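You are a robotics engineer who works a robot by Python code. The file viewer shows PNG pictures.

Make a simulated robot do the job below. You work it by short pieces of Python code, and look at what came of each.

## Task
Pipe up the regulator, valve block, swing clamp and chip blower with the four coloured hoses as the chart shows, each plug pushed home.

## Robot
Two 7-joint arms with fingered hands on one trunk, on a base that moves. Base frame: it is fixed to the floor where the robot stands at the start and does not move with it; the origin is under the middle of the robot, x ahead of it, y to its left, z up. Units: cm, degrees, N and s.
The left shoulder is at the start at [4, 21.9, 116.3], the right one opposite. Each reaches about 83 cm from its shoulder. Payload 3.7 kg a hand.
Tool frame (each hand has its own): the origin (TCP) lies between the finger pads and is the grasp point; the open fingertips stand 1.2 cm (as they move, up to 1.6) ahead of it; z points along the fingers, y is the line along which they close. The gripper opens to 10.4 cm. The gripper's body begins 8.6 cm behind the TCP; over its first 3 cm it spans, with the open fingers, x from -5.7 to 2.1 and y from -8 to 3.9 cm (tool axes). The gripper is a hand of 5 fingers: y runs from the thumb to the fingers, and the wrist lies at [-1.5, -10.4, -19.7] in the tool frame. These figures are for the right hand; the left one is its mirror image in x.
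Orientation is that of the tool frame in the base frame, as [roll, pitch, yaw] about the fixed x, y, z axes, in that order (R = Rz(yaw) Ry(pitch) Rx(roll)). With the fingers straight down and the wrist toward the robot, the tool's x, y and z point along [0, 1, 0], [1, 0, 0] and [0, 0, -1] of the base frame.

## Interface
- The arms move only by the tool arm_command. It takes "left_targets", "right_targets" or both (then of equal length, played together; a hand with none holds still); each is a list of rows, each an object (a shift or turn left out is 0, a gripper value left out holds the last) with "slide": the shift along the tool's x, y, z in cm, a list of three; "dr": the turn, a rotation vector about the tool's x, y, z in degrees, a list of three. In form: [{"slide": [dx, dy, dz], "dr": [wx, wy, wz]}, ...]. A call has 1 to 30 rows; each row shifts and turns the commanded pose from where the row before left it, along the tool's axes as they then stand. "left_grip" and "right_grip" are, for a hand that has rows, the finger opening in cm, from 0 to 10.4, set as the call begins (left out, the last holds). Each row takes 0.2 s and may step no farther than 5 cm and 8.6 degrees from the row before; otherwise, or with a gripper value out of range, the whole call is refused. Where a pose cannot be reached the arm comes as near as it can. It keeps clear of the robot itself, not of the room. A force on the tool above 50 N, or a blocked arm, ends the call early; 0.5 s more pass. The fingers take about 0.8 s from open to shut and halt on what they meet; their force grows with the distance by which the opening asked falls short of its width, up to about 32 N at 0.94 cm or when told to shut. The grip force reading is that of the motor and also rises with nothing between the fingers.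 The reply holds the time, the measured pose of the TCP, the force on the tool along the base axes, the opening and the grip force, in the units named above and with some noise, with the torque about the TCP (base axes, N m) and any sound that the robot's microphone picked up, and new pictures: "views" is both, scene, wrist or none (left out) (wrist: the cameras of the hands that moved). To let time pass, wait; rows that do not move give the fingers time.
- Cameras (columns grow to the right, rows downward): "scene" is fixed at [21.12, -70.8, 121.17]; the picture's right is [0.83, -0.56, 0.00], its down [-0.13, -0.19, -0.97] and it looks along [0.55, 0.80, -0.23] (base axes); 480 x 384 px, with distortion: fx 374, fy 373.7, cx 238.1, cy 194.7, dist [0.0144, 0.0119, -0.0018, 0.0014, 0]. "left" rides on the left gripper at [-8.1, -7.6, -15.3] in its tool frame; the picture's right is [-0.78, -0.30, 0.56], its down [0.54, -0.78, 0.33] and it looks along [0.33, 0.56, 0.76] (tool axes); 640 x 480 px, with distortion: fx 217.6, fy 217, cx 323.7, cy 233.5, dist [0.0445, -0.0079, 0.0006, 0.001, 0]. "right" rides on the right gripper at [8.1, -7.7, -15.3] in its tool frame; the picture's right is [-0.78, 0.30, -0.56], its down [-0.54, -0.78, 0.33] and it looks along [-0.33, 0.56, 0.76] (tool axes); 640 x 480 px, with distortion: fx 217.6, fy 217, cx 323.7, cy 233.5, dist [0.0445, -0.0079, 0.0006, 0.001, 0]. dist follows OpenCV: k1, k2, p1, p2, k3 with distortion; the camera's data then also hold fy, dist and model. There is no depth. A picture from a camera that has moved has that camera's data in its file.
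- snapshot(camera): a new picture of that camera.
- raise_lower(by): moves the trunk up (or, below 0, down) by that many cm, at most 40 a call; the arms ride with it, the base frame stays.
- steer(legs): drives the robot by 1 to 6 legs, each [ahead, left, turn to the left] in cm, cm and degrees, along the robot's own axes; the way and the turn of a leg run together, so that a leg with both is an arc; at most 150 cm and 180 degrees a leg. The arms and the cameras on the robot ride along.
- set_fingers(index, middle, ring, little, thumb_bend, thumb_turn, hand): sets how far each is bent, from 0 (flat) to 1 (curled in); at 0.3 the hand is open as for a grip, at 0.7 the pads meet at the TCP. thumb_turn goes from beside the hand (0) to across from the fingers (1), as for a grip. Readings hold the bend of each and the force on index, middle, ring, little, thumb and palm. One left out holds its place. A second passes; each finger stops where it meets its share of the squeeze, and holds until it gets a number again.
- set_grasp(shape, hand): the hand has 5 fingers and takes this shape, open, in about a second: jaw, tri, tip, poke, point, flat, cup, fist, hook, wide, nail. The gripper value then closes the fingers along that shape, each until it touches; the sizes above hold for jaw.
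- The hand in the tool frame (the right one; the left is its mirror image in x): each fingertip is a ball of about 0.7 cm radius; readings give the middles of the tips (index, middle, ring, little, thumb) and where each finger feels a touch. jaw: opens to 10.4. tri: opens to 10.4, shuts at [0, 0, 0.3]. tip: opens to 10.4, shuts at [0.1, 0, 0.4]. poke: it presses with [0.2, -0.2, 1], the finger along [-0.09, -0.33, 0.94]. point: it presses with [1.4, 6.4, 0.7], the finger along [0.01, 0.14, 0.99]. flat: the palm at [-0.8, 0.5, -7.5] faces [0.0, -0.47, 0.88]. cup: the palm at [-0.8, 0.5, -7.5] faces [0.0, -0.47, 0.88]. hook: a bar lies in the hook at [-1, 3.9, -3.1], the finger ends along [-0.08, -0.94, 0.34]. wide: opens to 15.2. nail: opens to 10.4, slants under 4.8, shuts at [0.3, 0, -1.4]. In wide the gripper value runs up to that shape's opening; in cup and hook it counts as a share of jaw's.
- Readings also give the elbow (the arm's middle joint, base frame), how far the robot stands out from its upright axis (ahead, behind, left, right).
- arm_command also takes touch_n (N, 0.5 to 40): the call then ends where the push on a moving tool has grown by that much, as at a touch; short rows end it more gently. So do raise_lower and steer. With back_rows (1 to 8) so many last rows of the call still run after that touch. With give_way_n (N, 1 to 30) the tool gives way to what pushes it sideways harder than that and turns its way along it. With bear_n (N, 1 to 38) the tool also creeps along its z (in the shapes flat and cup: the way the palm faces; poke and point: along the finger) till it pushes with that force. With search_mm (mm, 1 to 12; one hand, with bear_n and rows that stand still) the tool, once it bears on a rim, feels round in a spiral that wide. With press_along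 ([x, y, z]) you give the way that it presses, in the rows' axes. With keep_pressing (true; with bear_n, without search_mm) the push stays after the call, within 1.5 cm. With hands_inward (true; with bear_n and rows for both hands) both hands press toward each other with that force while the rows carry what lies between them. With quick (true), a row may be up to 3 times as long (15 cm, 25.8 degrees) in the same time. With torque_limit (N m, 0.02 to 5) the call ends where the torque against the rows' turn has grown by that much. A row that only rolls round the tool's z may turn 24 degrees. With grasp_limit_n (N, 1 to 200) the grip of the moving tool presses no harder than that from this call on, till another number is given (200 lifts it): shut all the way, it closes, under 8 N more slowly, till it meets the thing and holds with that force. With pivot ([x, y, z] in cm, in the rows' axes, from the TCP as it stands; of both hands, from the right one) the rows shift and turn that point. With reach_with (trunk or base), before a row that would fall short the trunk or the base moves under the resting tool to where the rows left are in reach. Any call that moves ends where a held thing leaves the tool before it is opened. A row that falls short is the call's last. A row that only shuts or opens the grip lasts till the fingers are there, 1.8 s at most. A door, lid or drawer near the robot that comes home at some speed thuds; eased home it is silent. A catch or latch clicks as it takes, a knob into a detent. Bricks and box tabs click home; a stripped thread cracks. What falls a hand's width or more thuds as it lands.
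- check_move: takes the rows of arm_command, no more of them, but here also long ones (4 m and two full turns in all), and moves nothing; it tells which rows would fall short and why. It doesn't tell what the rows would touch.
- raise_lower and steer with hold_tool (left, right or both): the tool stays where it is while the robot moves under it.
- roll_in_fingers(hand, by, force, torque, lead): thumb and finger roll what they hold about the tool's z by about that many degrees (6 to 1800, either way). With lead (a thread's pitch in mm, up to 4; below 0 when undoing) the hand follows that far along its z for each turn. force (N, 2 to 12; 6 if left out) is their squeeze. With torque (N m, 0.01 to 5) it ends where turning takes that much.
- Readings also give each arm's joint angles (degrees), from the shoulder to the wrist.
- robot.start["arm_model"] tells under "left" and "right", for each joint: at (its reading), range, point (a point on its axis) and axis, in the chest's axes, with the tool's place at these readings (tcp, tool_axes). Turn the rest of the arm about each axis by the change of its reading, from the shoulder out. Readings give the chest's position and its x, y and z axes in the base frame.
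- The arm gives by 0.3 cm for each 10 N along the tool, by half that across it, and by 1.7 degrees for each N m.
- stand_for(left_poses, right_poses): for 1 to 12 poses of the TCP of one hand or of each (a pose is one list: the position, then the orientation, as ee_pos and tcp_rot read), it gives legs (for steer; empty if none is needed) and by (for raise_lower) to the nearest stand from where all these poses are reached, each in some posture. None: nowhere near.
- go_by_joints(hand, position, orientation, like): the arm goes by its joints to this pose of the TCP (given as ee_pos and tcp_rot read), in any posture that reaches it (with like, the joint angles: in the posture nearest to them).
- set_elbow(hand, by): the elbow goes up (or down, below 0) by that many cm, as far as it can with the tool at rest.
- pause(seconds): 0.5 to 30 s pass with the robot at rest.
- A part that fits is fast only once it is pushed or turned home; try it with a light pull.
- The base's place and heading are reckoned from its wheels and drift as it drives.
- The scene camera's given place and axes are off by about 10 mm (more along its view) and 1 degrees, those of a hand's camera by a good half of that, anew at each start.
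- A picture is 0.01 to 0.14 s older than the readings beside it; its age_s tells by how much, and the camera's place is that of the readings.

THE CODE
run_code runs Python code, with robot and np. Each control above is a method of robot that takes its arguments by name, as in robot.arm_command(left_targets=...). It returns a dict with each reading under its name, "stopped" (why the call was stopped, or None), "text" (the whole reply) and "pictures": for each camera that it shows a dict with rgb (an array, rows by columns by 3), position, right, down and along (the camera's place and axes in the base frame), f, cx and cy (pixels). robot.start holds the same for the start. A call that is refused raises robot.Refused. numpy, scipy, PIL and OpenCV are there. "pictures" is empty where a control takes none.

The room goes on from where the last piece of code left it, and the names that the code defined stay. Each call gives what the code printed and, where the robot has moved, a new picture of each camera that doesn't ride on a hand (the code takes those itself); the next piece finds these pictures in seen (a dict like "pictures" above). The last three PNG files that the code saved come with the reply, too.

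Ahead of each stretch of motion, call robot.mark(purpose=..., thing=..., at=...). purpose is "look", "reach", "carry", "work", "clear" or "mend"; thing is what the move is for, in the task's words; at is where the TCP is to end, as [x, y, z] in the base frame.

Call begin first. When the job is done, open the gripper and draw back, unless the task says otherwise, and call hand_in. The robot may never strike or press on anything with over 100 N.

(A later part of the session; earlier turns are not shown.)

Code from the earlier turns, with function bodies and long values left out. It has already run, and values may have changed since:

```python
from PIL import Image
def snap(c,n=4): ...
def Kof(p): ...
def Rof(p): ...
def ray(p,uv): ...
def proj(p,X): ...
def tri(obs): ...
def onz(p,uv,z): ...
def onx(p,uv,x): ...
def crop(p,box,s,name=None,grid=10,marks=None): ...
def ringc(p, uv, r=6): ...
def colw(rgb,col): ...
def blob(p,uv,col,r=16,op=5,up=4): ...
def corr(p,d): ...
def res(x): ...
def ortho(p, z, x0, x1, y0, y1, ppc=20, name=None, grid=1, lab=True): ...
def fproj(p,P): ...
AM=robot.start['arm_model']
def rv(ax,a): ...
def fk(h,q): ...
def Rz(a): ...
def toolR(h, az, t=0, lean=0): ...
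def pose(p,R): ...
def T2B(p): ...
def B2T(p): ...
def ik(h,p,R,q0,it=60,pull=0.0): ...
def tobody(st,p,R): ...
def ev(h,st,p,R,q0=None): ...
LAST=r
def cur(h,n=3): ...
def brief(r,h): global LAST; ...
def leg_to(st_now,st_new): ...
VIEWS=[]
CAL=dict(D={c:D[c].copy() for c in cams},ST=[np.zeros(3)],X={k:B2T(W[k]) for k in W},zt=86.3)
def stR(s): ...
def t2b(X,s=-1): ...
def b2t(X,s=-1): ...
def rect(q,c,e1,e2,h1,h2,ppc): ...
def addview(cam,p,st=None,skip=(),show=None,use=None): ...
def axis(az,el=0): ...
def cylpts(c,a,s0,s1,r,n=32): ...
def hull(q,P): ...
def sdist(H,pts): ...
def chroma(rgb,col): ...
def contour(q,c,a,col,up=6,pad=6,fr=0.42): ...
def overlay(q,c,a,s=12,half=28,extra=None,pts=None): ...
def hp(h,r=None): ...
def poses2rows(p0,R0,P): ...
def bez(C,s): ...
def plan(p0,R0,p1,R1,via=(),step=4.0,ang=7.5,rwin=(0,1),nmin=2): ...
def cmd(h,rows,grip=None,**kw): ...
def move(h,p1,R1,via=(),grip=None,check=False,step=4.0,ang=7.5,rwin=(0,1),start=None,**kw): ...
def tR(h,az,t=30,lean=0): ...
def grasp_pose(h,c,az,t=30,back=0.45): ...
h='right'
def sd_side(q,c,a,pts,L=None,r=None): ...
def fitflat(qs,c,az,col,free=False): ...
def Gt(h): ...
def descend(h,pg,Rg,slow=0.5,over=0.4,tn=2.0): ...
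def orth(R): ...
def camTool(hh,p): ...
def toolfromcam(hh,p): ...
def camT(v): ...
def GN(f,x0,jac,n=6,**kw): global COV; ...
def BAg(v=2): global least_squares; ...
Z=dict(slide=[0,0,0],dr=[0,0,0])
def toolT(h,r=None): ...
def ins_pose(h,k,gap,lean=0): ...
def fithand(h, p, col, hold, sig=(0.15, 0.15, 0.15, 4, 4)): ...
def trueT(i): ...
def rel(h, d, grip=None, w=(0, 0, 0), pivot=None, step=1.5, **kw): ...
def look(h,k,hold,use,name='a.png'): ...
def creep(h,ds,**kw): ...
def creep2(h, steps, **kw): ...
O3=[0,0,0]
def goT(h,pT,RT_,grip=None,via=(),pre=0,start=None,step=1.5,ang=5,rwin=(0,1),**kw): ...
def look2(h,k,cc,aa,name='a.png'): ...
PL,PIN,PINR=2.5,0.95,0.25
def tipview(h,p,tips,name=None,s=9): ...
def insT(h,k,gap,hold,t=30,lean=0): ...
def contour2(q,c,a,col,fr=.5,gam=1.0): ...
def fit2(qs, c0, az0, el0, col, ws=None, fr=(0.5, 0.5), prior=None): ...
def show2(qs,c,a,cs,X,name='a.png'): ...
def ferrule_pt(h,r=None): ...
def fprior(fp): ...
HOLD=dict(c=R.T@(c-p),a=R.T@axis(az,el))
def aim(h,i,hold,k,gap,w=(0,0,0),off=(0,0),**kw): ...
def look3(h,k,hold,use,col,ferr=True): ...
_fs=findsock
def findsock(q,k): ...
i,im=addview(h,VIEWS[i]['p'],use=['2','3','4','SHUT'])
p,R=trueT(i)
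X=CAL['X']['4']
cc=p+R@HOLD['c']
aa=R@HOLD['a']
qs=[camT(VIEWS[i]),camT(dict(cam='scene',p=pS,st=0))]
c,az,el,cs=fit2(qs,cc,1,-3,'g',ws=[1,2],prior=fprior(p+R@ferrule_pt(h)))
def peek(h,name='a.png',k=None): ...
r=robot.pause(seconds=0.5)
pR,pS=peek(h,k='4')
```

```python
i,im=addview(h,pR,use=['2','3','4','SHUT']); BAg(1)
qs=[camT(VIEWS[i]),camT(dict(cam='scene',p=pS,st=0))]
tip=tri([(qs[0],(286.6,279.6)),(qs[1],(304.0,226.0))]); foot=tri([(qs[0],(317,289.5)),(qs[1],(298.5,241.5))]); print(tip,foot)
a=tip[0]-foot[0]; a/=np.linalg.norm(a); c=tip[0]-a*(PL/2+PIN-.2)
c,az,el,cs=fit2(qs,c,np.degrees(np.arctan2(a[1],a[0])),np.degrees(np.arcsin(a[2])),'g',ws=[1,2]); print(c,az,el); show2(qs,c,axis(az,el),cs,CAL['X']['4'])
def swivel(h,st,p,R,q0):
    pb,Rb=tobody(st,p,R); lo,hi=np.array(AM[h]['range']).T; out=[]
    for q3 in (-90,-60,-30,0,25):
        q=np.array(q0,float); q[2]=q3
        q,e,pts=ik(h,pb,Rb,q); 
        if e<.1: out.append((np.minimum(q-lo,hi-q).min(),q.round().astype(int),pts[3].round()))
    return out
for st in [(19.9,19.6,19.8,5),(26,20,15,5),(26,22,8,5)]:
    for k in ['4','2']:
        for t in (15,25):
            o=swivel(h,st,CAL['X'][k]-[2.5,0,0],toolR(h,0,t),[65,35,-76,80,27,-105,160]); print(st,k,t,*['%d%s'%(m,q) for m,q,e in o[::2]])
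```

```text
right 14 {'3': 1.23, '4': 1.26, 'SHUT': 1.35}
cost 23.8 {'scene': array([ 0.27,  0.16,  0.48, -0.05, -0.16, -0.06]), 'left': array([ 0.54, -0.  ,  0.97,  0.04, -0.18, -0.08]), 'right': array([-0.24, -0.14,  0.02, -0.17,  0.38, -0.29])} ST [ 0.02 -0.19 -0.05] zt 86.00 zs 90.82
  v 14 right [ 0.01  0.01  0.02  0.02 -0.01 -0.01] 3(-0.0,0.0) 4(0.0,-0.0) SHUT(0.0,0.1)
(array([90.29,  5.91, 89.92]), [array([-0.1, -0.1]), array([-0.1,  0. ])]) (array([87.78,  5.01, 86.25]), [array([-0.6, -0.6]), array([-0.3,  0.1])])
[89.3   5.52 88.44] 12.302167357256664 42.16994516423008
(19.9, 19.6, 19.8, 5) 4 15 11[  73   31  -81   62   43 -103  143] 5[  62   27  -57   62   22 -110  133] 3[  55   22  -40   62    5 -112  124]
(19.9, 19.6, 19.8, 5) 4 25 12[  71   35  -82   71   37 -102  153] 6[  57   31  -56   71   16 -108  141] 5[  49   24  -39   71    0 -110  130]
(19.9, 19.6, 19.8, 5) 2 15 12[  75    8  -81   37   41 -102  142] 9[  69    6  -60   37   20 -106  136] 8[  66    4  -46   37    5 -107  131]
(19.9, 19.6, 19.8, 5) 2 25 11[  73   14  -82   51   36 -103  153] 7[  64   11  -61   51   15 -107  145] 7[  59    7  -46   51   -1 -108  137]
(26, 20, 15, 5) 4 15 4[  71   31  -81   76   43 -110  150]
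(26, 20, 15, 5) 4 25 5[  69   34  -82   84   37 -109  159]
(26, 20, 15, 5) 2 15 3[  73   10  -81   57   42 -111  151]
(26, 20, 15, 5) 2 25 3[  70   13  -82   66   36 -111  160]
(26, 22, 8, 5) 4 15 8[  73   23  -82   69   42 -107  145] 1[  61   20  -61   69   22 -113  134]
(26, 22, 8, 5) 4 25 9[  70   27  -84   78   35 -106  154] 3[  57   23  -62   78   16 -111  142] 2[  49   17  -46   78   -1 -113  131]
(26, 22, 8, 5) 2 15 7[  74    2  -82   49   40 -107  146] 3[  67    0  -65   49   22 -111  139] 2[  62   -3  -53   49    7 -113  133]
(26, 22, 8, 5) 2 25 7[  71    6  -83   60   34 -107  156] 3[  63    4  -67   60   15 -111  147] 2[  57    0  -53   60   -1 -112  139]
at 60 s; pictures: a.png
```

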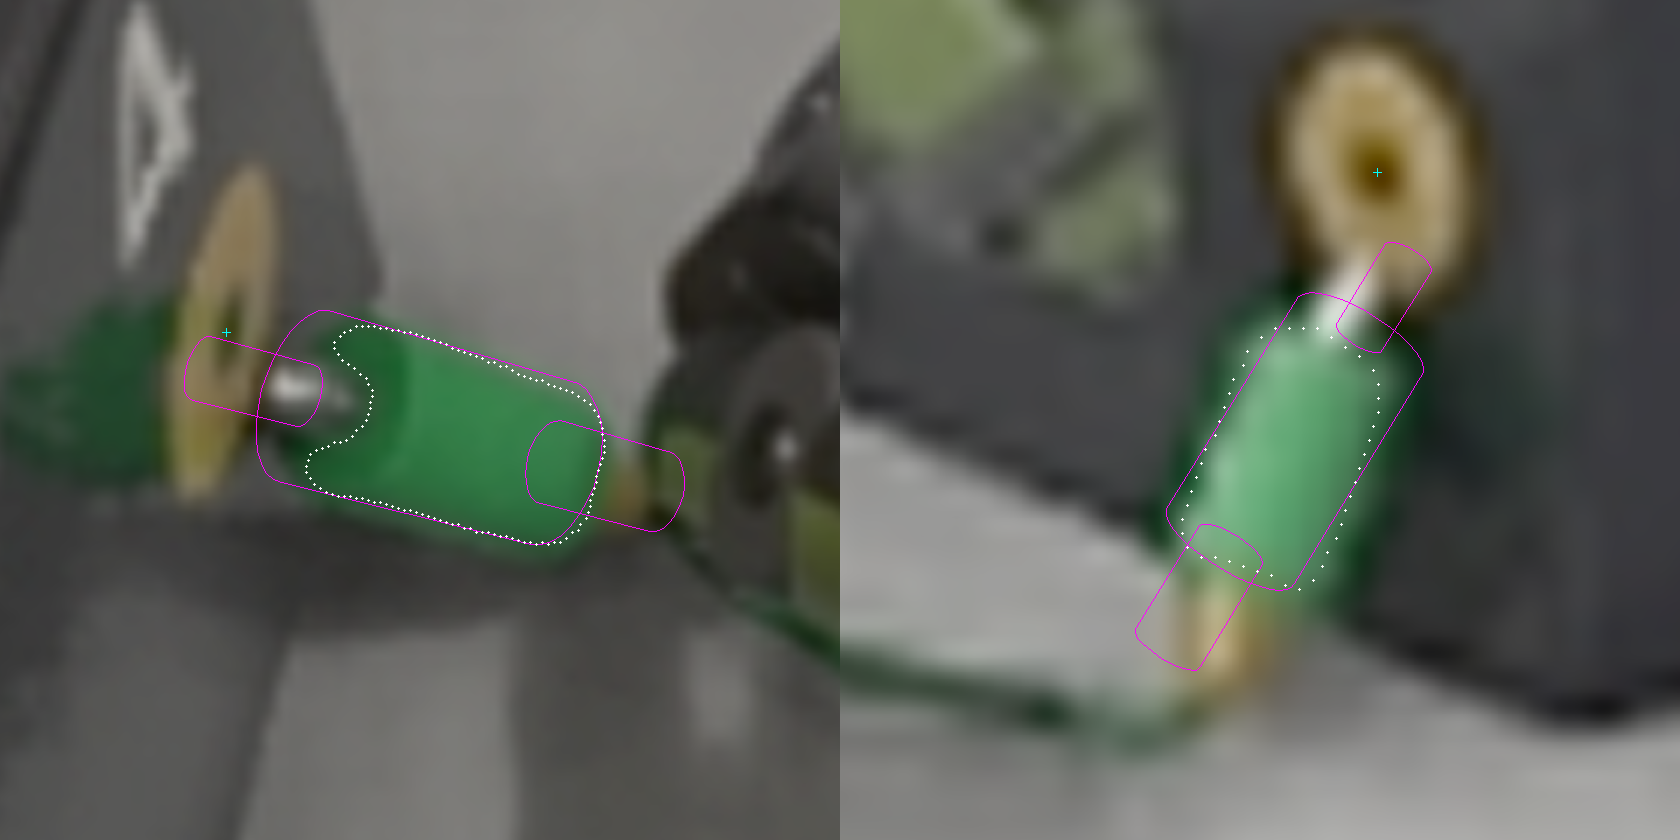

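```python
a=tip[0]-foot[0]; a/=np.linalg.norm(a); c=tip[0]-1.95*a; pin_=c-.35*a
Rg=toolR(h,9,20); pT=pin_-Rg@Gt(h); print(pin_,pT)
robot.mark(purpose='mend',thing='green hose plug',at=[float(v) for v in t2b(pT)])
r=goT(h,pT,Rg,grip=3.0,pre=1,via=[[87.6,5.5,89.8]],start=toolfromcam(h,pR),step=1.2,ang=5,touch_n=4)
pR,pS=look2(h,'4',c,a)
```

```text
[89.02  5.45 88.06] [88.88  5.43 88.43]
t 63.2 stop None pos [89.07, -1.96, 88.47] rot [-180.0, -20.2, 4.4] F [0.7, -0.1, 0.3] w 2.98 gf 0.1 
  q [66.3, 37.1, -77.3, 72.4, 33.9, -97.6, 141.9] elb [59.3, -13.69, 111.25] ff [0.0, 0.0, 0.0, 0.0, 0.0, 0.1] tips [0.06, 2.25, 0.47] [-0.07, -2.31, 0.34]
  > right joints allow a turn about the tool's z of: [70.0, -140.0]
  F table [ 0.71 -0.04  0.3 ] tcp [88.91  5.46 88.47] aim [88.88  5.43 88.43]
tcp [88.87  5.28 88.55] tips [array([89.43,  3.09, 88.13]), array([88.55,  7.57, 88.21])]
at 63 s; pictures: scene, a.png
```

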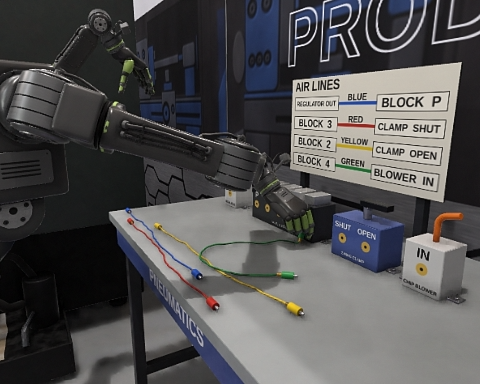

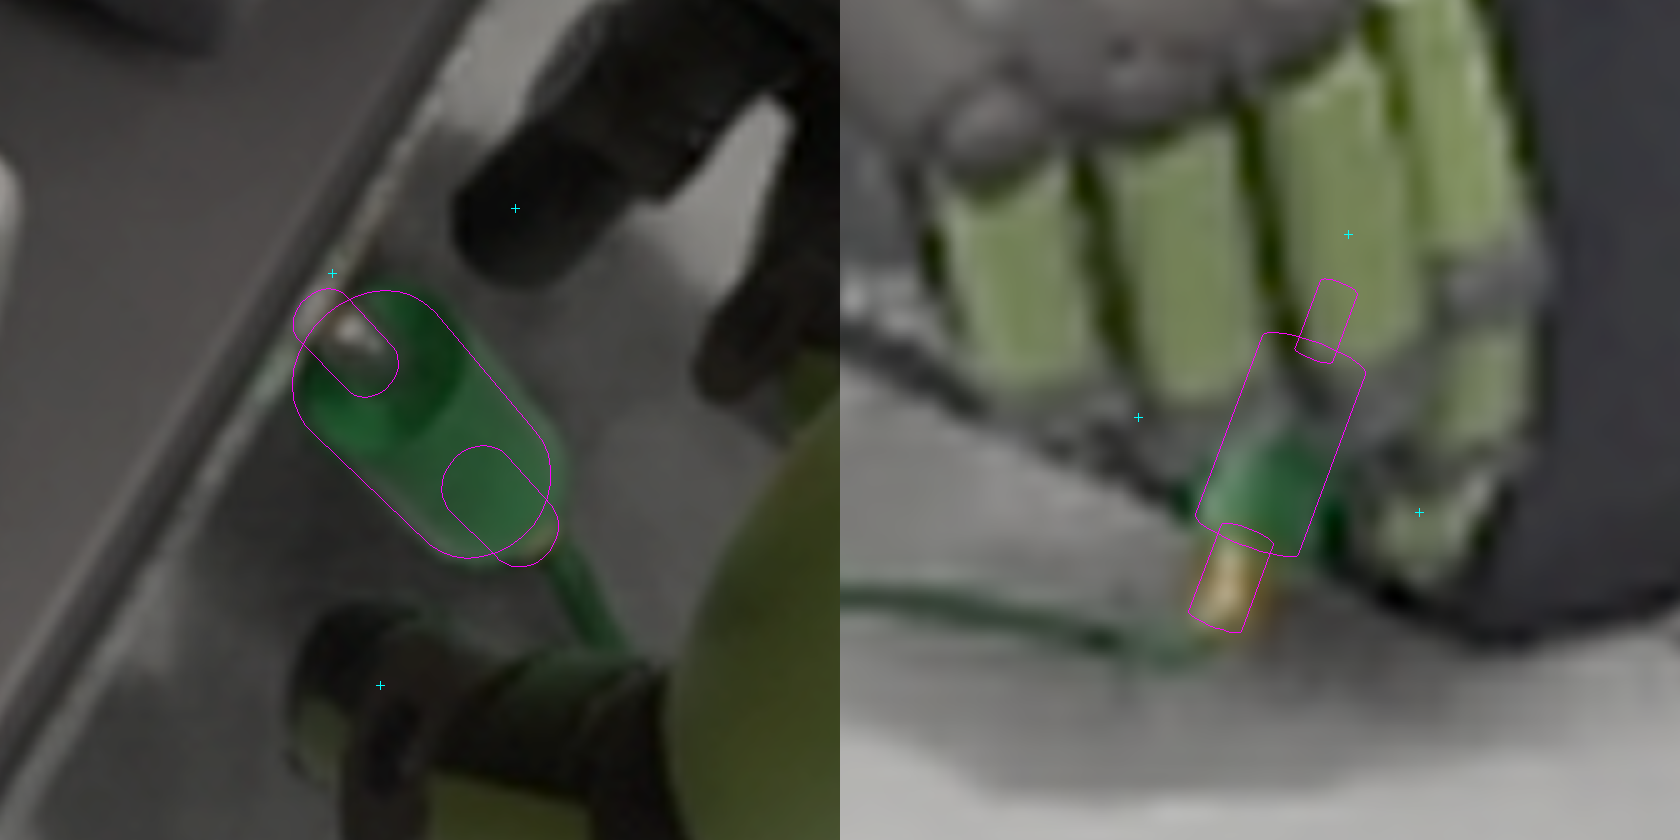

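```python
r=creep2(h,[([.03,.05,-.05],O3),(O3,O3),(O3,O3),(O3,O3)],grip=0.8,grasp_limit_n=6)
pR,pS=look2(h,'4',c,a)
```

```text
t 65.2 stop None pos [89.04, -1.94, 88.47] rot [-180.0, -20.2, 4.4] F [-0.4, 0.0, 0.3] w 1.34 gf 5.7 
  q [66.3, 37.1, -77.2, 72.5, 33.9, -97.6, 142.1] elb [59.3, -13.69, 111.25] ff [4.7, 0.0, 0.0, 0.0, 4.8, 0.0] tips [0.1, 1.21, 0.35] [-0.02, -1.3, 0.33]
  > left_mean force: [0.1, -0.24, -0.07]
  > right_mean force: [-0.49, -0.13, -0.04]
  > right_touch: [[0.06, 0.74, 0.43], -, -, -, [0.12, -0.67, 0.21]]
  > right joints allow a turn about the tool's z of: [70.0, -230.0]
  F table [-0.4  -0.03  0.3 ] tq [ 0.02 -0.03  0.  ] tcp [88.88  5.48 88.47]
tcp [88.83  5.3  88.55] tips [array([89.23,  4.14, 88.26]), array([88.72,  6.6 , 88.24])]
at 65 s; pictures: scene, a.png
```

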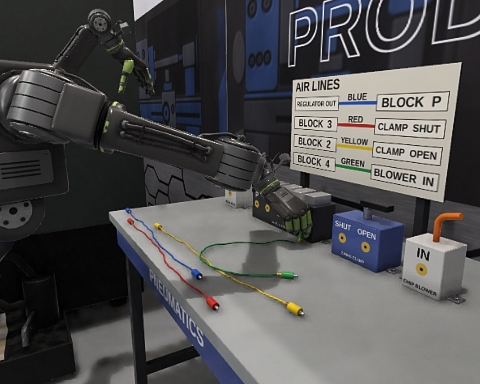

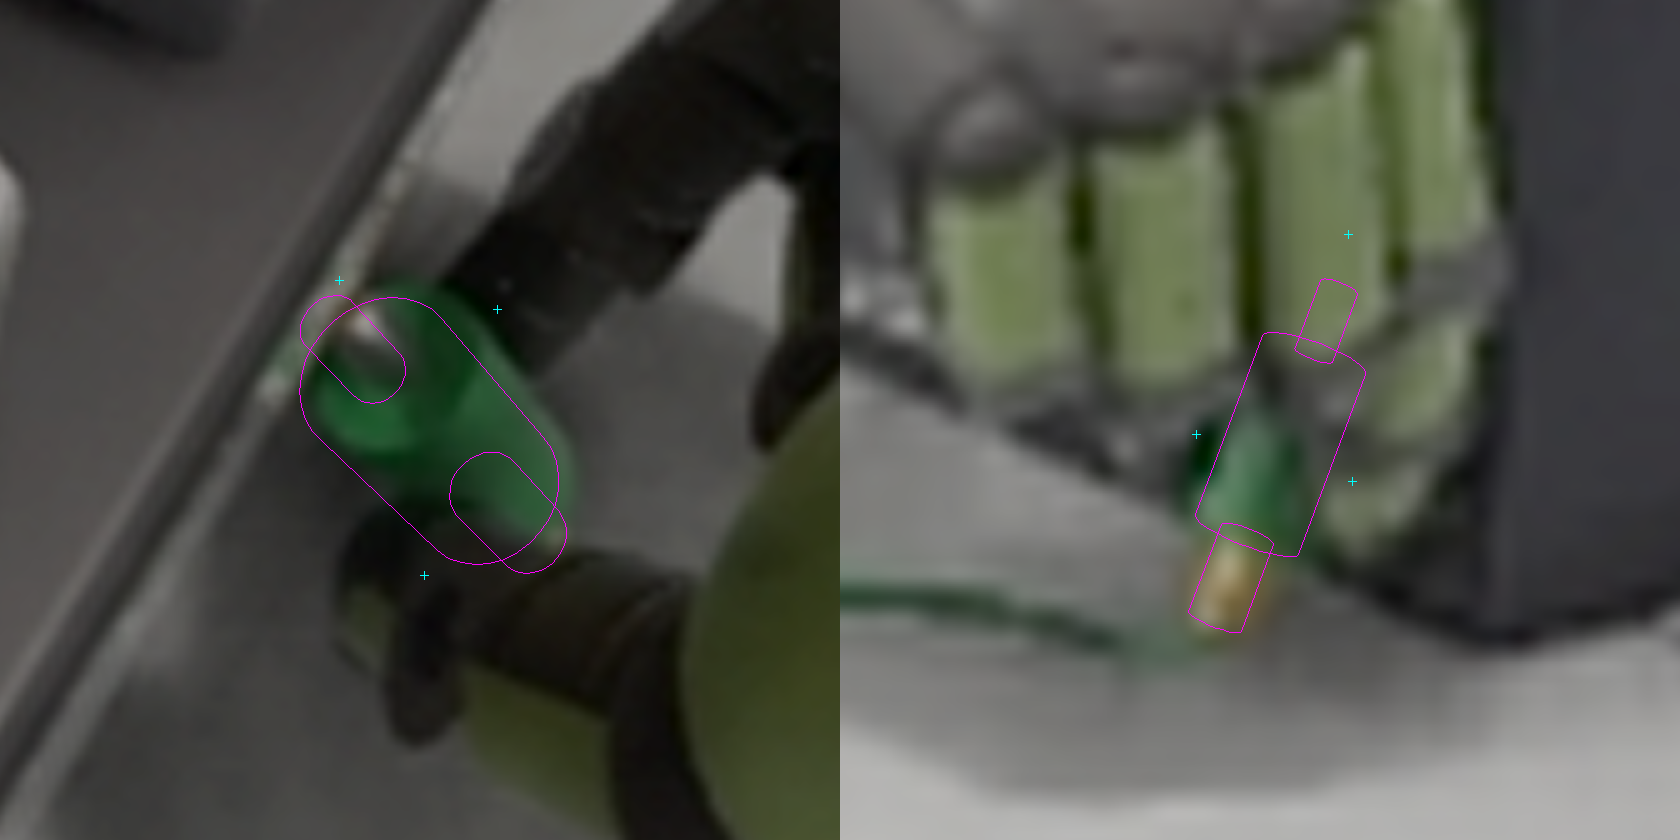

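```python
robot.mark(purpose='mend',thing='green hose plug',at=[float(v) for v in t2b([84.2,5.65,87.1])])
p0,R0=hp(h); Rs=stR(-1)[0]; R1=Rs@toolR(h,0,20)
P=plan(p0,R0,t2b([83.3,5.5,88.45]),R1,via=[t2b([88.2,5.4,89.4]),t2b([83.5,5.5,89.6])],step=1.2)
r=cmd(h,poses2rows(p0,R0,P))
P=[[.25,.03,-.2],[.22,.03,-.22],[.18,.02,-.24],[.14,0,-.24],[.1,0,-.2],[.04,0,-.12]]+[[0,0,-.1]]*5
r=creep2(h,[(d,O3) for d in P],touch_n=5)
pR=snap(h,5); pS=snap('scene',8)
Image.fromarray(np.hstack([tipview(h,pR,[r['right_fingertips'][0],r['right_fingertips'][4]]),crop(pS,(255,215,315,275),15)])).save('a.png')
```

```text
t 67.3 stop None pos [83.51, -1.51, 88.42] rot [179.9, -19.8, -4.7] F [0.9, 0.2, 0.2] w 1.31 gf 5.6 
  q [63.6, 38.3, -75.9, 82.1, 36.4, -109.3, 154.6] elb [58.73, -14.19, 110.43] ff [4.7, 0.0, 0.0, 0.1, 4.7, 0.1] tips [0.12, 1.28, 0.38] [-0.02, -1.3, 0.33]
  > right_touch: [[0.16, 0.78, 0.4], -, -, -, [0.09, -0.73, 0.38]]
  > right joints allow a turn about the tool's z of: [30.0, -150.0]
t 69.6 stop stopped in row 9 (right hand): the force on the tool changed by as much as was asked; the commanded pose now lies on the row's line, as far along as the tool got pos [84.33, -1.41, 87.27] rot [179.9, -19.8, -4.7] F [-1.3, -0.5, 2.2] w 1.03 gf 5.8 
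  q [63.0, 36.7, -76.0, 78.2, 35.4, -106.9, 153.5] elb [58.52, -13.05, 109.77] ff [4.3, 0.1, 0.0, 0.0, 5.3, 0.0] tips [0.09, 0.95, 0.36] [-0.09, -1.22, 0.25]
  > right_touch: [[0.09, 0.92, 0.29], -, -, -, [0.0, -0.68, 0.43]]
  > right joints allow a turn about the tool's z of: [40.0, -360.0]
  > stopped in row 9 (right hand): the force on the tool changed by as much as was asked; the commanded pose now lies on the row's line, as far along as the tool got
  F table [-1.25 -0.6   2.2 ] tq [-0.02  0.03  0.02] tcp [84.14  5.62 87.27]
at 70 s; pictures: scene, a.png
```

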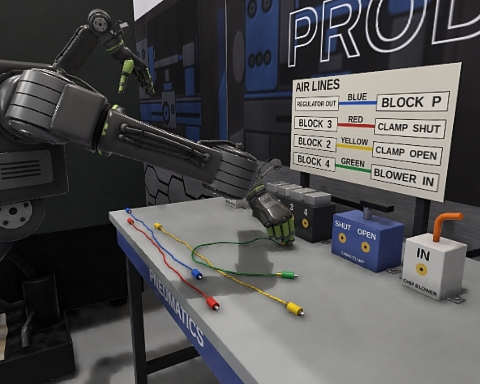

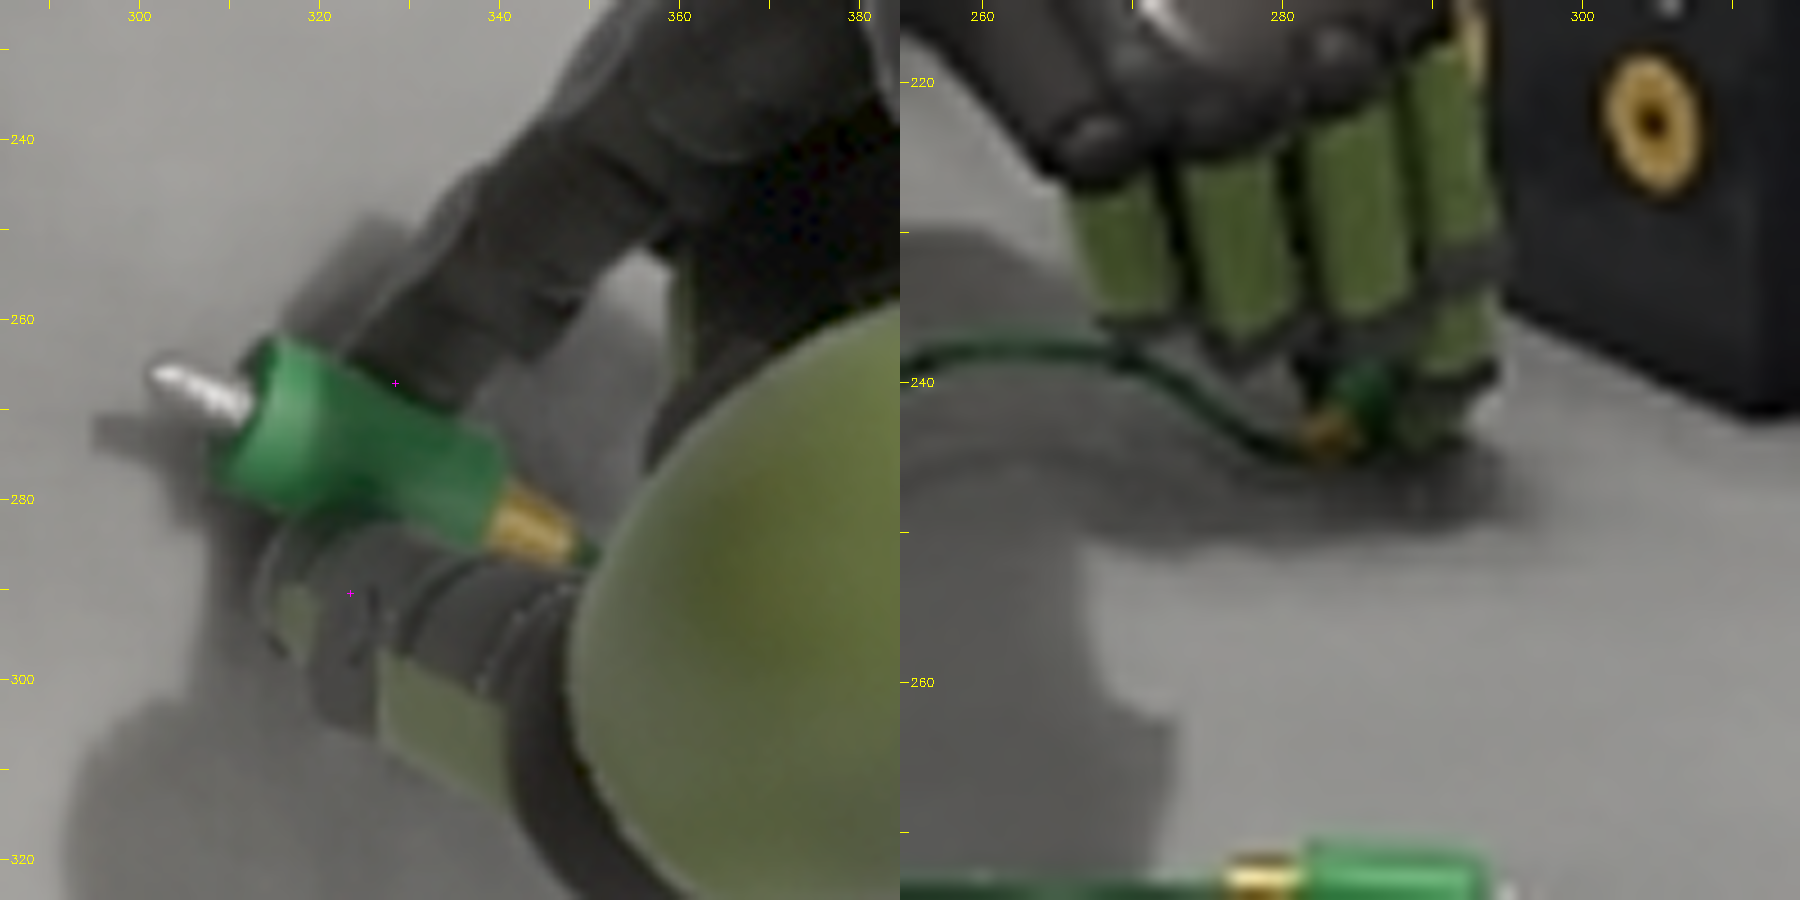

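```python
r=creep2(h,[([0,0,.12],O3),(O3,O3)],grip=2.7)
pR=snap(h,5); i,im=addview(h,pR,use=['2','3','4','SHUT']); BAg(1); q=camT(VIEWS[i]); p,R=trueT(i)
c,az,cs=fitflat([q],p+[.3,0,0],0,'g'); print(c,az,'pinch',p+R@Gt(h))
Image.fromarray(np.hstack([tipview(h,pR,[r['right_fingertips'][0],r['right_fingertips'][4]]),overlay(q,c,axis(az),15,30,pts=cs[0])])).save('a.png')
```

```text
t 70.5 stop None pos [84.31, -1.61, 87.18] rot [179.9, -19.8, -4.7] F [-0.3, 0.0, -0.2] w 2.44 gf 0.1 
  q [62.9, 36.9, -76.0, 78.6, 35.4, -107.1, 153.7] elb [58.92, -13.14, 109.97] ff [0.0, 0.0, 0.0, 0.0, 0.1, 0.1] tips [0.16, 1.87, 0.39] [0.04, -1.95, 0.35]
  > right joints allow a turn about the tool's z of: [40.0, -150.0]
  F table [-0.3  -0.02 -0.2 ] tq [-0.01 -0.    0.01] tcp [84.14  5.42 87.18]
right 15 {'3': 1.22, '4': 1.23, 'SHUT': 1.34}
cost 24.2 {'scene': array([ 0.26,  0.16,  0.48, -0.05, -0.16, -0.06]), 'left': array([ 0.54, -0.01,  0.97,  0.04, -0.18, -0.08]), 'right': array([-0.24, -0.14,  0.02, -0.18,  0.38, -0.3 ])} ST [ 0.02 -0.19 -0.05] zt 86.00 zs 90.82
  v 15 right [ 0.01 -0.03 -0.02 -0.05 -0.02 -0.01] 3(0.0,-0.0) 4(-0.0,0.1) SHUT(0.0,-0.1)
   L,r [2.41 0.62]
[84.91  5.83 86.69] 12.75062135315054 pinch [84.34  5.58 86.82]
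at 71 s; pictures: scene, a.png
```

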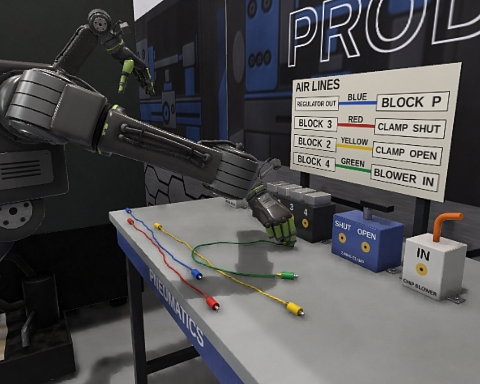

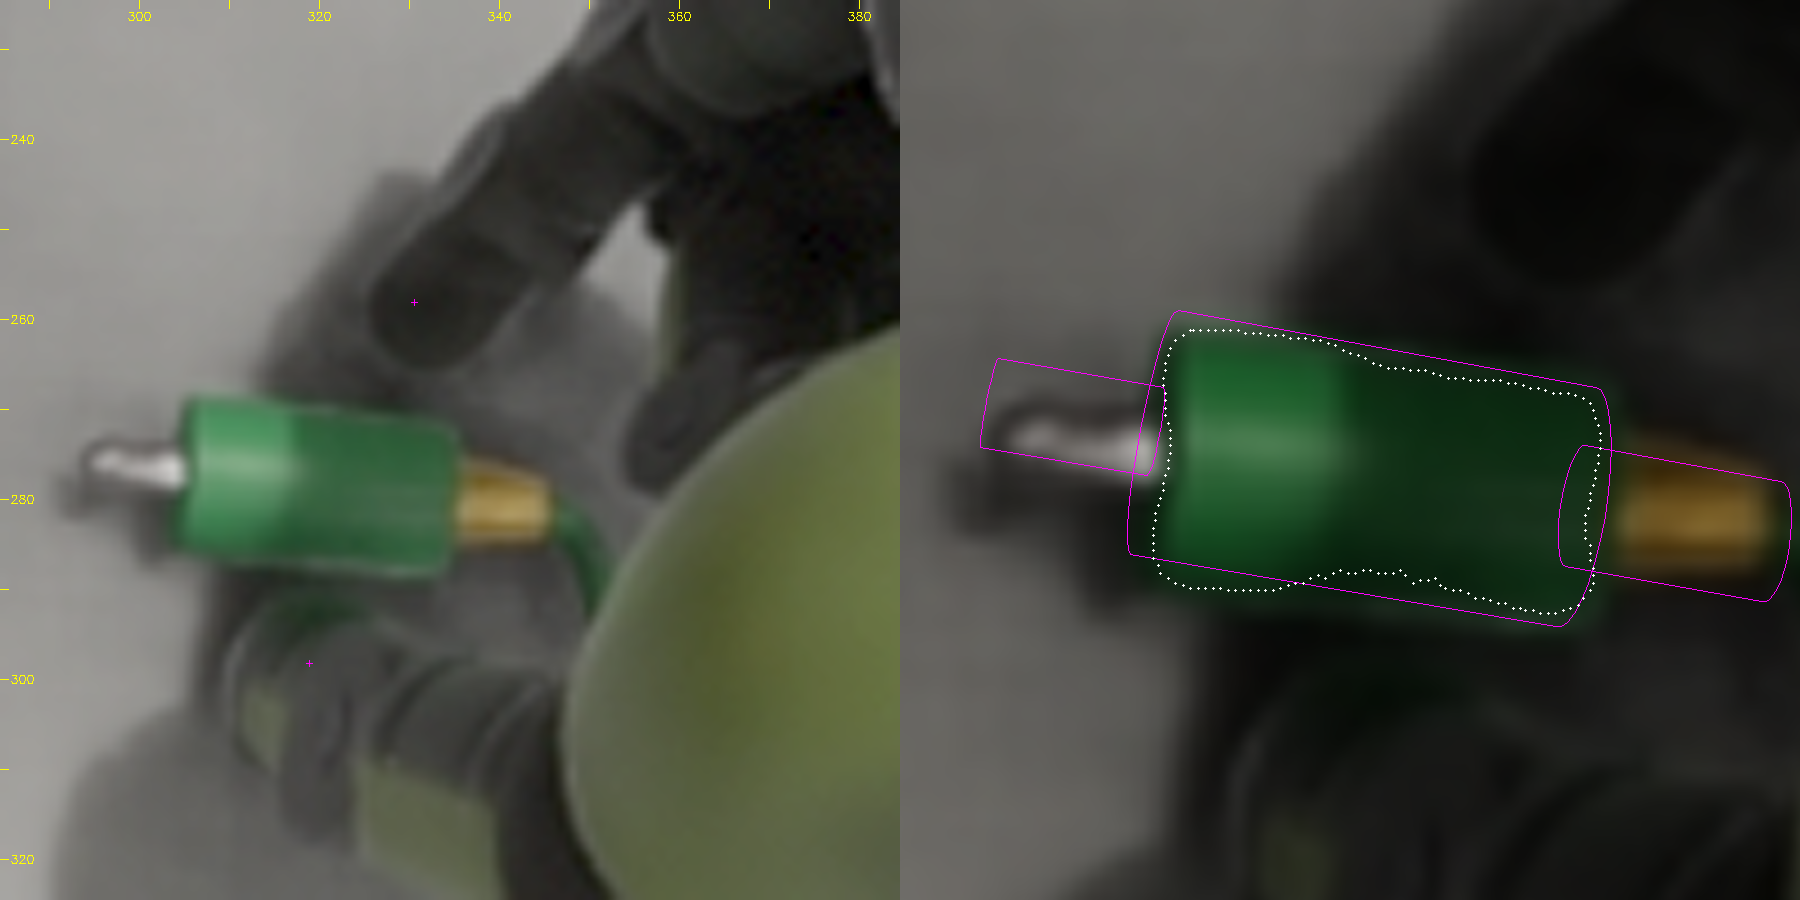

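```python
_ch=chroma
def chroma(rgb,col): return _ch(rgb,col)/(rgb.astype(float).sum(-1)+60)**.8
c,az,cs=fitflat([q],c,15,'g'); print(c,az)
R1=toolR(h,az+1,20); pin_=c-.3*axis(az); p1=np.r_[pin_[:2],86.84]-R1@Gt(h); print(p1-p)
P=plan(p,R,p1,R1,via=[(p+p1)/2+[0,0,.3]],step=.6,ang=4)
r=cmd(h,poses2rows(p,R,P),grip=1.9,touch_n=4)
r=creep2(h,[([0,0,-.08],O3)]*5,touch_n=5)
pR=snap(h,5); tipview(h,pR,[r['right_fingertips'][0],r['right_fingertips'][4]],'a.png'); pO=pR
```

```text
L,r [2.52 0.7 ]
[84.94  5.89 86.69] 17.190108846949187
[0.32 0.17 0.02]
t 72.8 stop None pos [84.68, -1.28, 87.42] rot [-179.9, -20.2, 13.6] F [-0.1, 0.1, 0.4] w 1.74 gf 0.1 
  q [62.2, 44.1, -78.0, 88.4, 31.7, -96.9, 142.6] elb [57.29, -16.79, 110.44] ff [0.1, 0.0, 0.0, 0.0, 0.0, 0.0] tips [-0.02, 1.78, 0.44] [-0.04, -1.8, 0.34]
  > right joints allow a turn about the tool's z of: [60.0, -360.0]
t 74.6 stop stopped in row 5 (right hand): the force on the tool changed by as much as was asked; the commanded pose now lies on the row's line, as far along as the tool got pos [84.66, -1.43, 87.1] rot [-179.9, -20.2, 13.5] F [-0.9, -0.5, -0.7] w 1.97 gf 5.7 
  q [61.9, 44.1, -77.9, 88.4, 31.6, -96.9, 142.7] elb [57.35, -16.97, 110.15] ff [2.4, 0.0, 0.0, 0.0, 2.5, 0.0] tips [0.2, 1.25, 0.26] [0.14, -1.44, 0.13]
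  > right_touch: [[-0.03, 0.64, 0.37], -, -, -, [0.1, -0.83, 0.28]]
  > right joints allow a turn about the tool's z of: [60.0, -360.0]
  > stopped in row 5 (right hand): the force on the tool changed by as much as was asked; the commanded pose now lies on the row's line, as far along as the tool got
  F table [-0.86 -0.57 -0.7 ] tq [ 0.01 -0.02 -0.02] tcp [84.47  5.63 87.1 ]
at 75 s; pictures: scene, a.png
```

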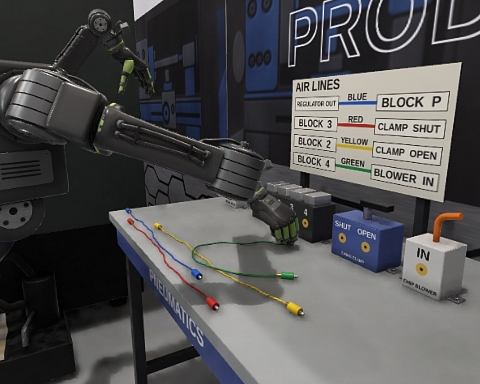

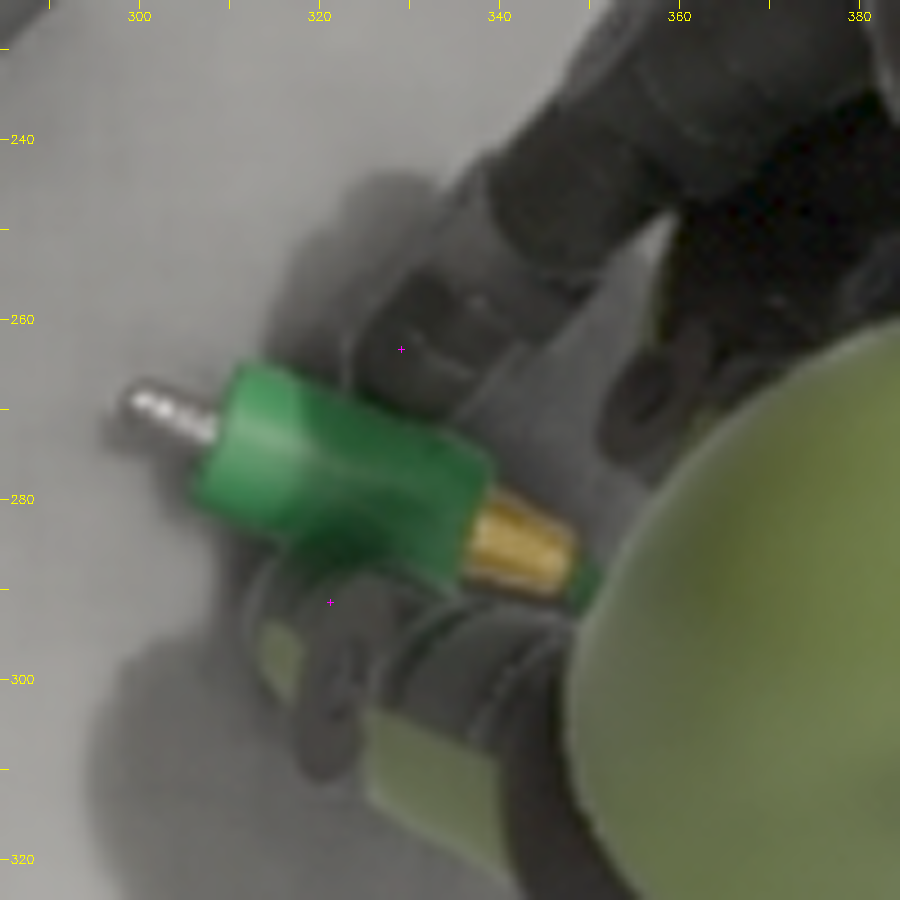

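```python
def offs(h,r=None):
    r=r or LAST; p,R=toolT(h,r); T=[R@np.array(r[h+'_fingertips'][j]) for j in (0,4)]
    print('  tips(table)',p+T[0],p+T[1],'contact-tip',[None if r[h+'_touch'][j] is None else R@np.array(r[h+'_touch'][j])-t for j,t in zip((0,4),T)])
r=creep2(h,[([0,0,-.12],O3)]*3); offs(h)
pR=snap(h,5); a=tipview(h,pR,[r['right_fingertips'][0],r['right_fingertips'][4]],'a.png')
```

```text
t 75.7 stop None pos [84.67, -1.47, 87.13] rot [-179.9, -20.4, 13.6] F [-0.5, -0.2, 5.9] w 1.49 gf 0.8 
  q [61.8, 44.1, -77.8, 88.2, 31.4, -96.7, 142.7] elb [57.42, -17.02, 110.2] ff [2.1, 0.0, 0.1, 0.1, 4.5, 0.1] tips [0.13, 1.3, 0.38] [-0.01, -1.35, 0.2]
  > right_touch: [[-0.23, 1.1, 0.94], -, -, -, [-0.36, -1.4, 1.01]]
  > right joints allow a turn about the tool's z of: [70.0, -360.0]
  F table [-0.48 -0.24  5.9 ] tq [0.03 0.   0.07] tcp [84.48  5.59 87.13]
  tips(table) [85.13  4.44 86.82] [84.11  6.89 86.94] contact-tip [array([-0.2 ,  0.15, -0.65]), array([-0.06,  0.03, -0.88])]
at 76 s; pictures: scene, a.png
```

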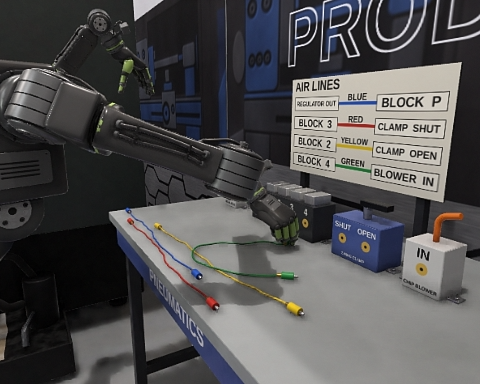

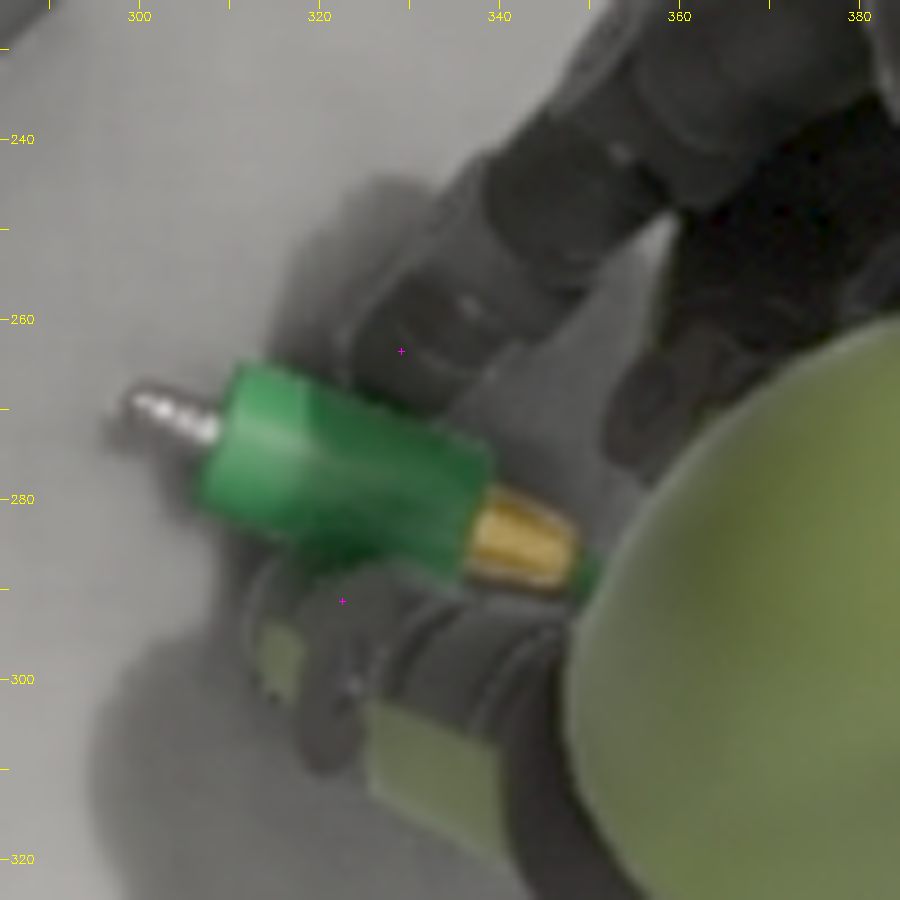

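```python
r=cmd(h,[Z],grip=0.2,grasp_limit_n=18); offs(h)
pG=snap(h,5); a=tipview(h,pG,[r['right_fingertips'][0],r['right_fingertips'][4]],'a.png')
```

```text
t 76.7 stop None pos [84.64, -1.36, 87.26] rot [-179.8, -20.4, 13.6] F [0.3, 1.3, 6.0] w 1.18 gf 18.3 
  q [61.8, 44.0, -77.8, 88.2, 31.4, -96.6, 142.6] elb [57.08, -16.96, 110.24] ff [16.0, 0.0, 0.0, 0.0, 19.1, 0.0] tips [0.08, 0.94, 0.26] [0.01, -1.31, 0.17]
  > left_mean force: [0.0, -0.06, -0.05]
  > right_mean force: [-0.59, 0.46, 5.44]
  > right_touch: [[-0.05, 0.7, 0.38], -, -, -, [-0.03, -0.82, 0.4]]
  > right joints allow a turn about the tool's z of: [70.0, -360.0]
  tips(table) [84.9   4.86 87.04] [84.1   6.96 87.11] contact-tip [array([-0.15,  0.2 , -0.16]), array([ 0.19, -0.45, -0.23])]
at 77 s; pictures: scene, a.png
```

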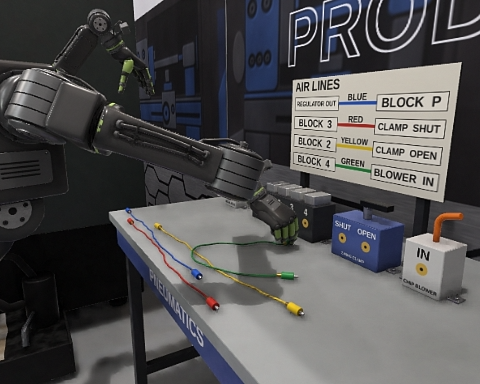

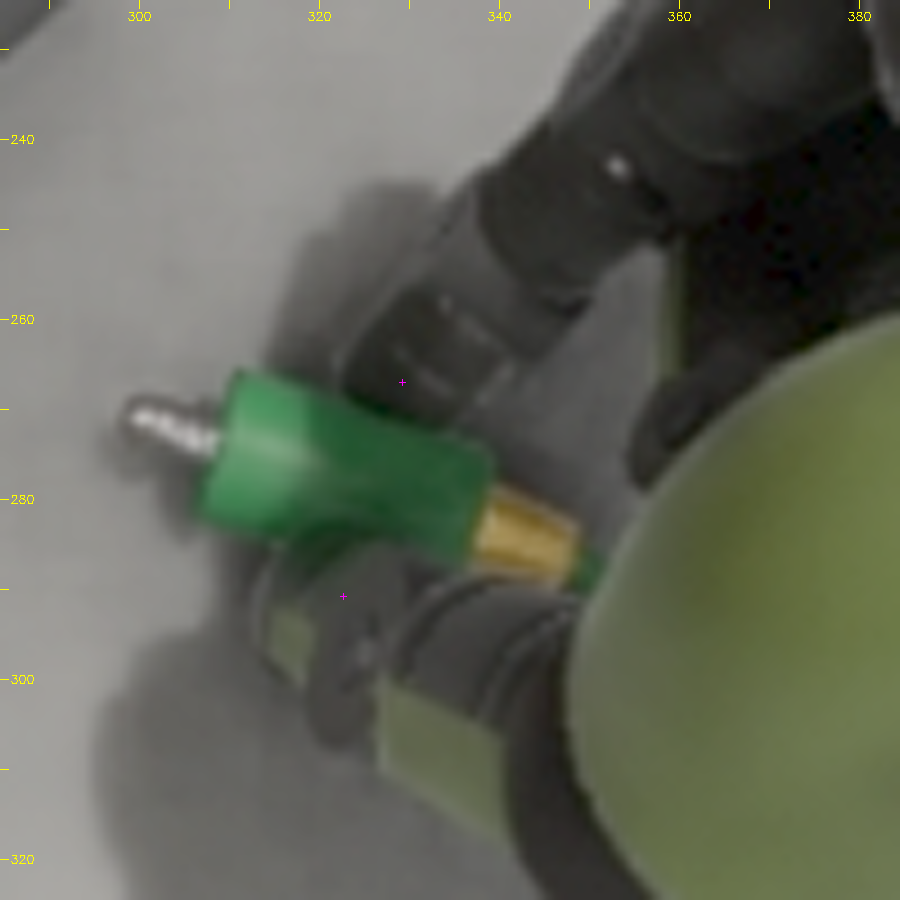

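```python
def holdT(h,pG,c,az,col,t):
    # plug pose in the tool frame, from the picture taken as it was gripped on the table
    q=camT(dict(cam=h,p=pG,st=len(CAL['ST'])-1)); tl=camTool(h,pG); R=Rof(q).T@Rof(tl); p=q['position']-R@tl['position']
    dz=87.14-p[2]; q['position']=q['position']+[0,0,dz]; p=p+[0,0,dz]
    c,az,cs=fitflat([q],c,az,col); return dict(c=R.T@(c-p),a=R.T@axis(az)),overlay(q,c,axis(az),12,32,pts=cs[0])
HOLD,im=holdT(h,pG,c,az,'g',20); print(HOLD)
pT,RT_=insT(h,'4',3.2,HOLD,t=20); print(pT)
robot.mark(purpose='mend',thing='green hose plug to block 4',at=[float(v) for v in t2b(pT)])
p=toolT(h)[0]
r=goT(h,pT+[0,0,.2],RT_,via=[p+[0,0,2.5]],step=1.2,ang=5,rwin=(.15,1)); offs(h)
i,H2=look3(h,'4',HOLD,['2','3','4','SHUT'],'g',ferr=False); print(H2)
```

```text
L,r [2.44 0.65]
{'c': array([ 0.3 , -0.09,  0.59]), 'a': array([ 0.9 , -0.26,  0.34])}
[84.63  5.98 91.27]
t 79.1 stop None pos [85.11, -1.09, 91.18] rot [179.5, -20.4, -20.0] F [0.3, 0.4, -0.4] w 1.18 gf 18.3 
  q [69.4, 30.9, -75.9, 68.2, 41.7, -115.6, 161.7] elb [61.06, -9.96, 111.83] ff [15.1, 0.1, 0.0, 0.0, 15.3, 0.0] tips [0.08, 0.94, 0.26] [0.01, -1.31, 0.17]
  > right_touch: [[0.06, 0.72, 0.43], -, -, -, [0.03, -0.79, 0.37]]
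  > right joints allow a turn about the tool's z of: [10.0, -160.0]
  F table [ 0.27  0.42 -0.4 ] tcp [84.89  6.01 91.18] aim [84.63  5.98 91.47]
  tips(table) [84.8   5.05 90.97] [85.3   7.25 91.01] contact-tip [array([ 0.1 ,  0.2 , -0.17]), array([-0.05, -0.53, -0.18])]
right 16 {}
as held before: tip-socket [-2.91  0.06 -0.12] axis [ 1. -0. -0.]
fit: az -8.3 el 4.8 tip-socket [-2.94 -0.33 -0.27] tcp [84.91  6.05 91.16]
{'c': array([ 0.2 , -0.01,  0.92]), 'a': array([ 0.96, -0.13,  0.26])}
at 79 s; pictures: scene, a.png
```

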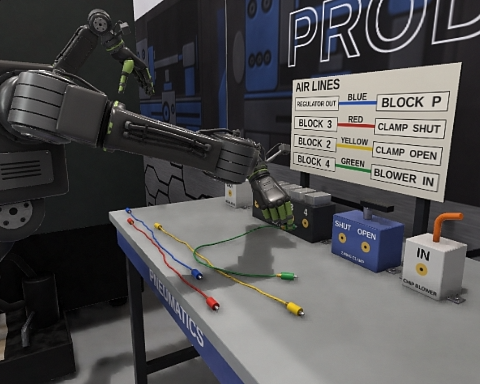

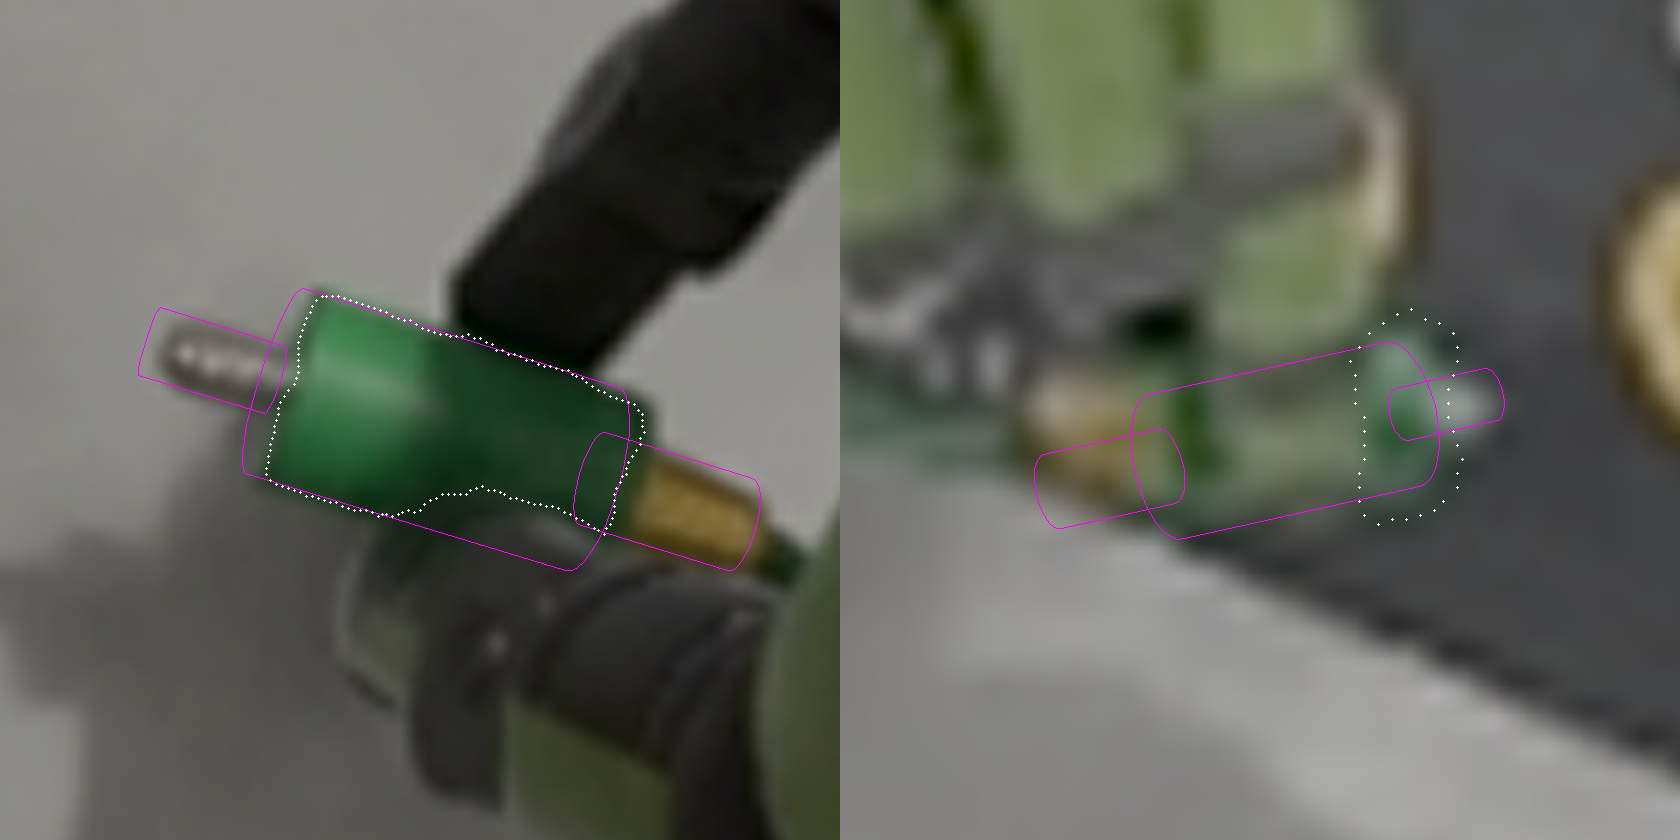

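```python
g=lambda p,e=.6:dict(p,rgb=(255*(p['rgb']/255.)**e).astype(np.uint8))
pH=VIEWS[i]['p']; pS=snap('scene',10)
Image.fromarray(np.vstack([crop(g(p_),(290,255,360,295),20,grid=5) for p_ in (pG,pH)])).save('a.png')
crop(g(pS),(278,210,312,238),32,'b.png',grid=2)
```

```text
at 79 s; pictures: a.png, b.png
```

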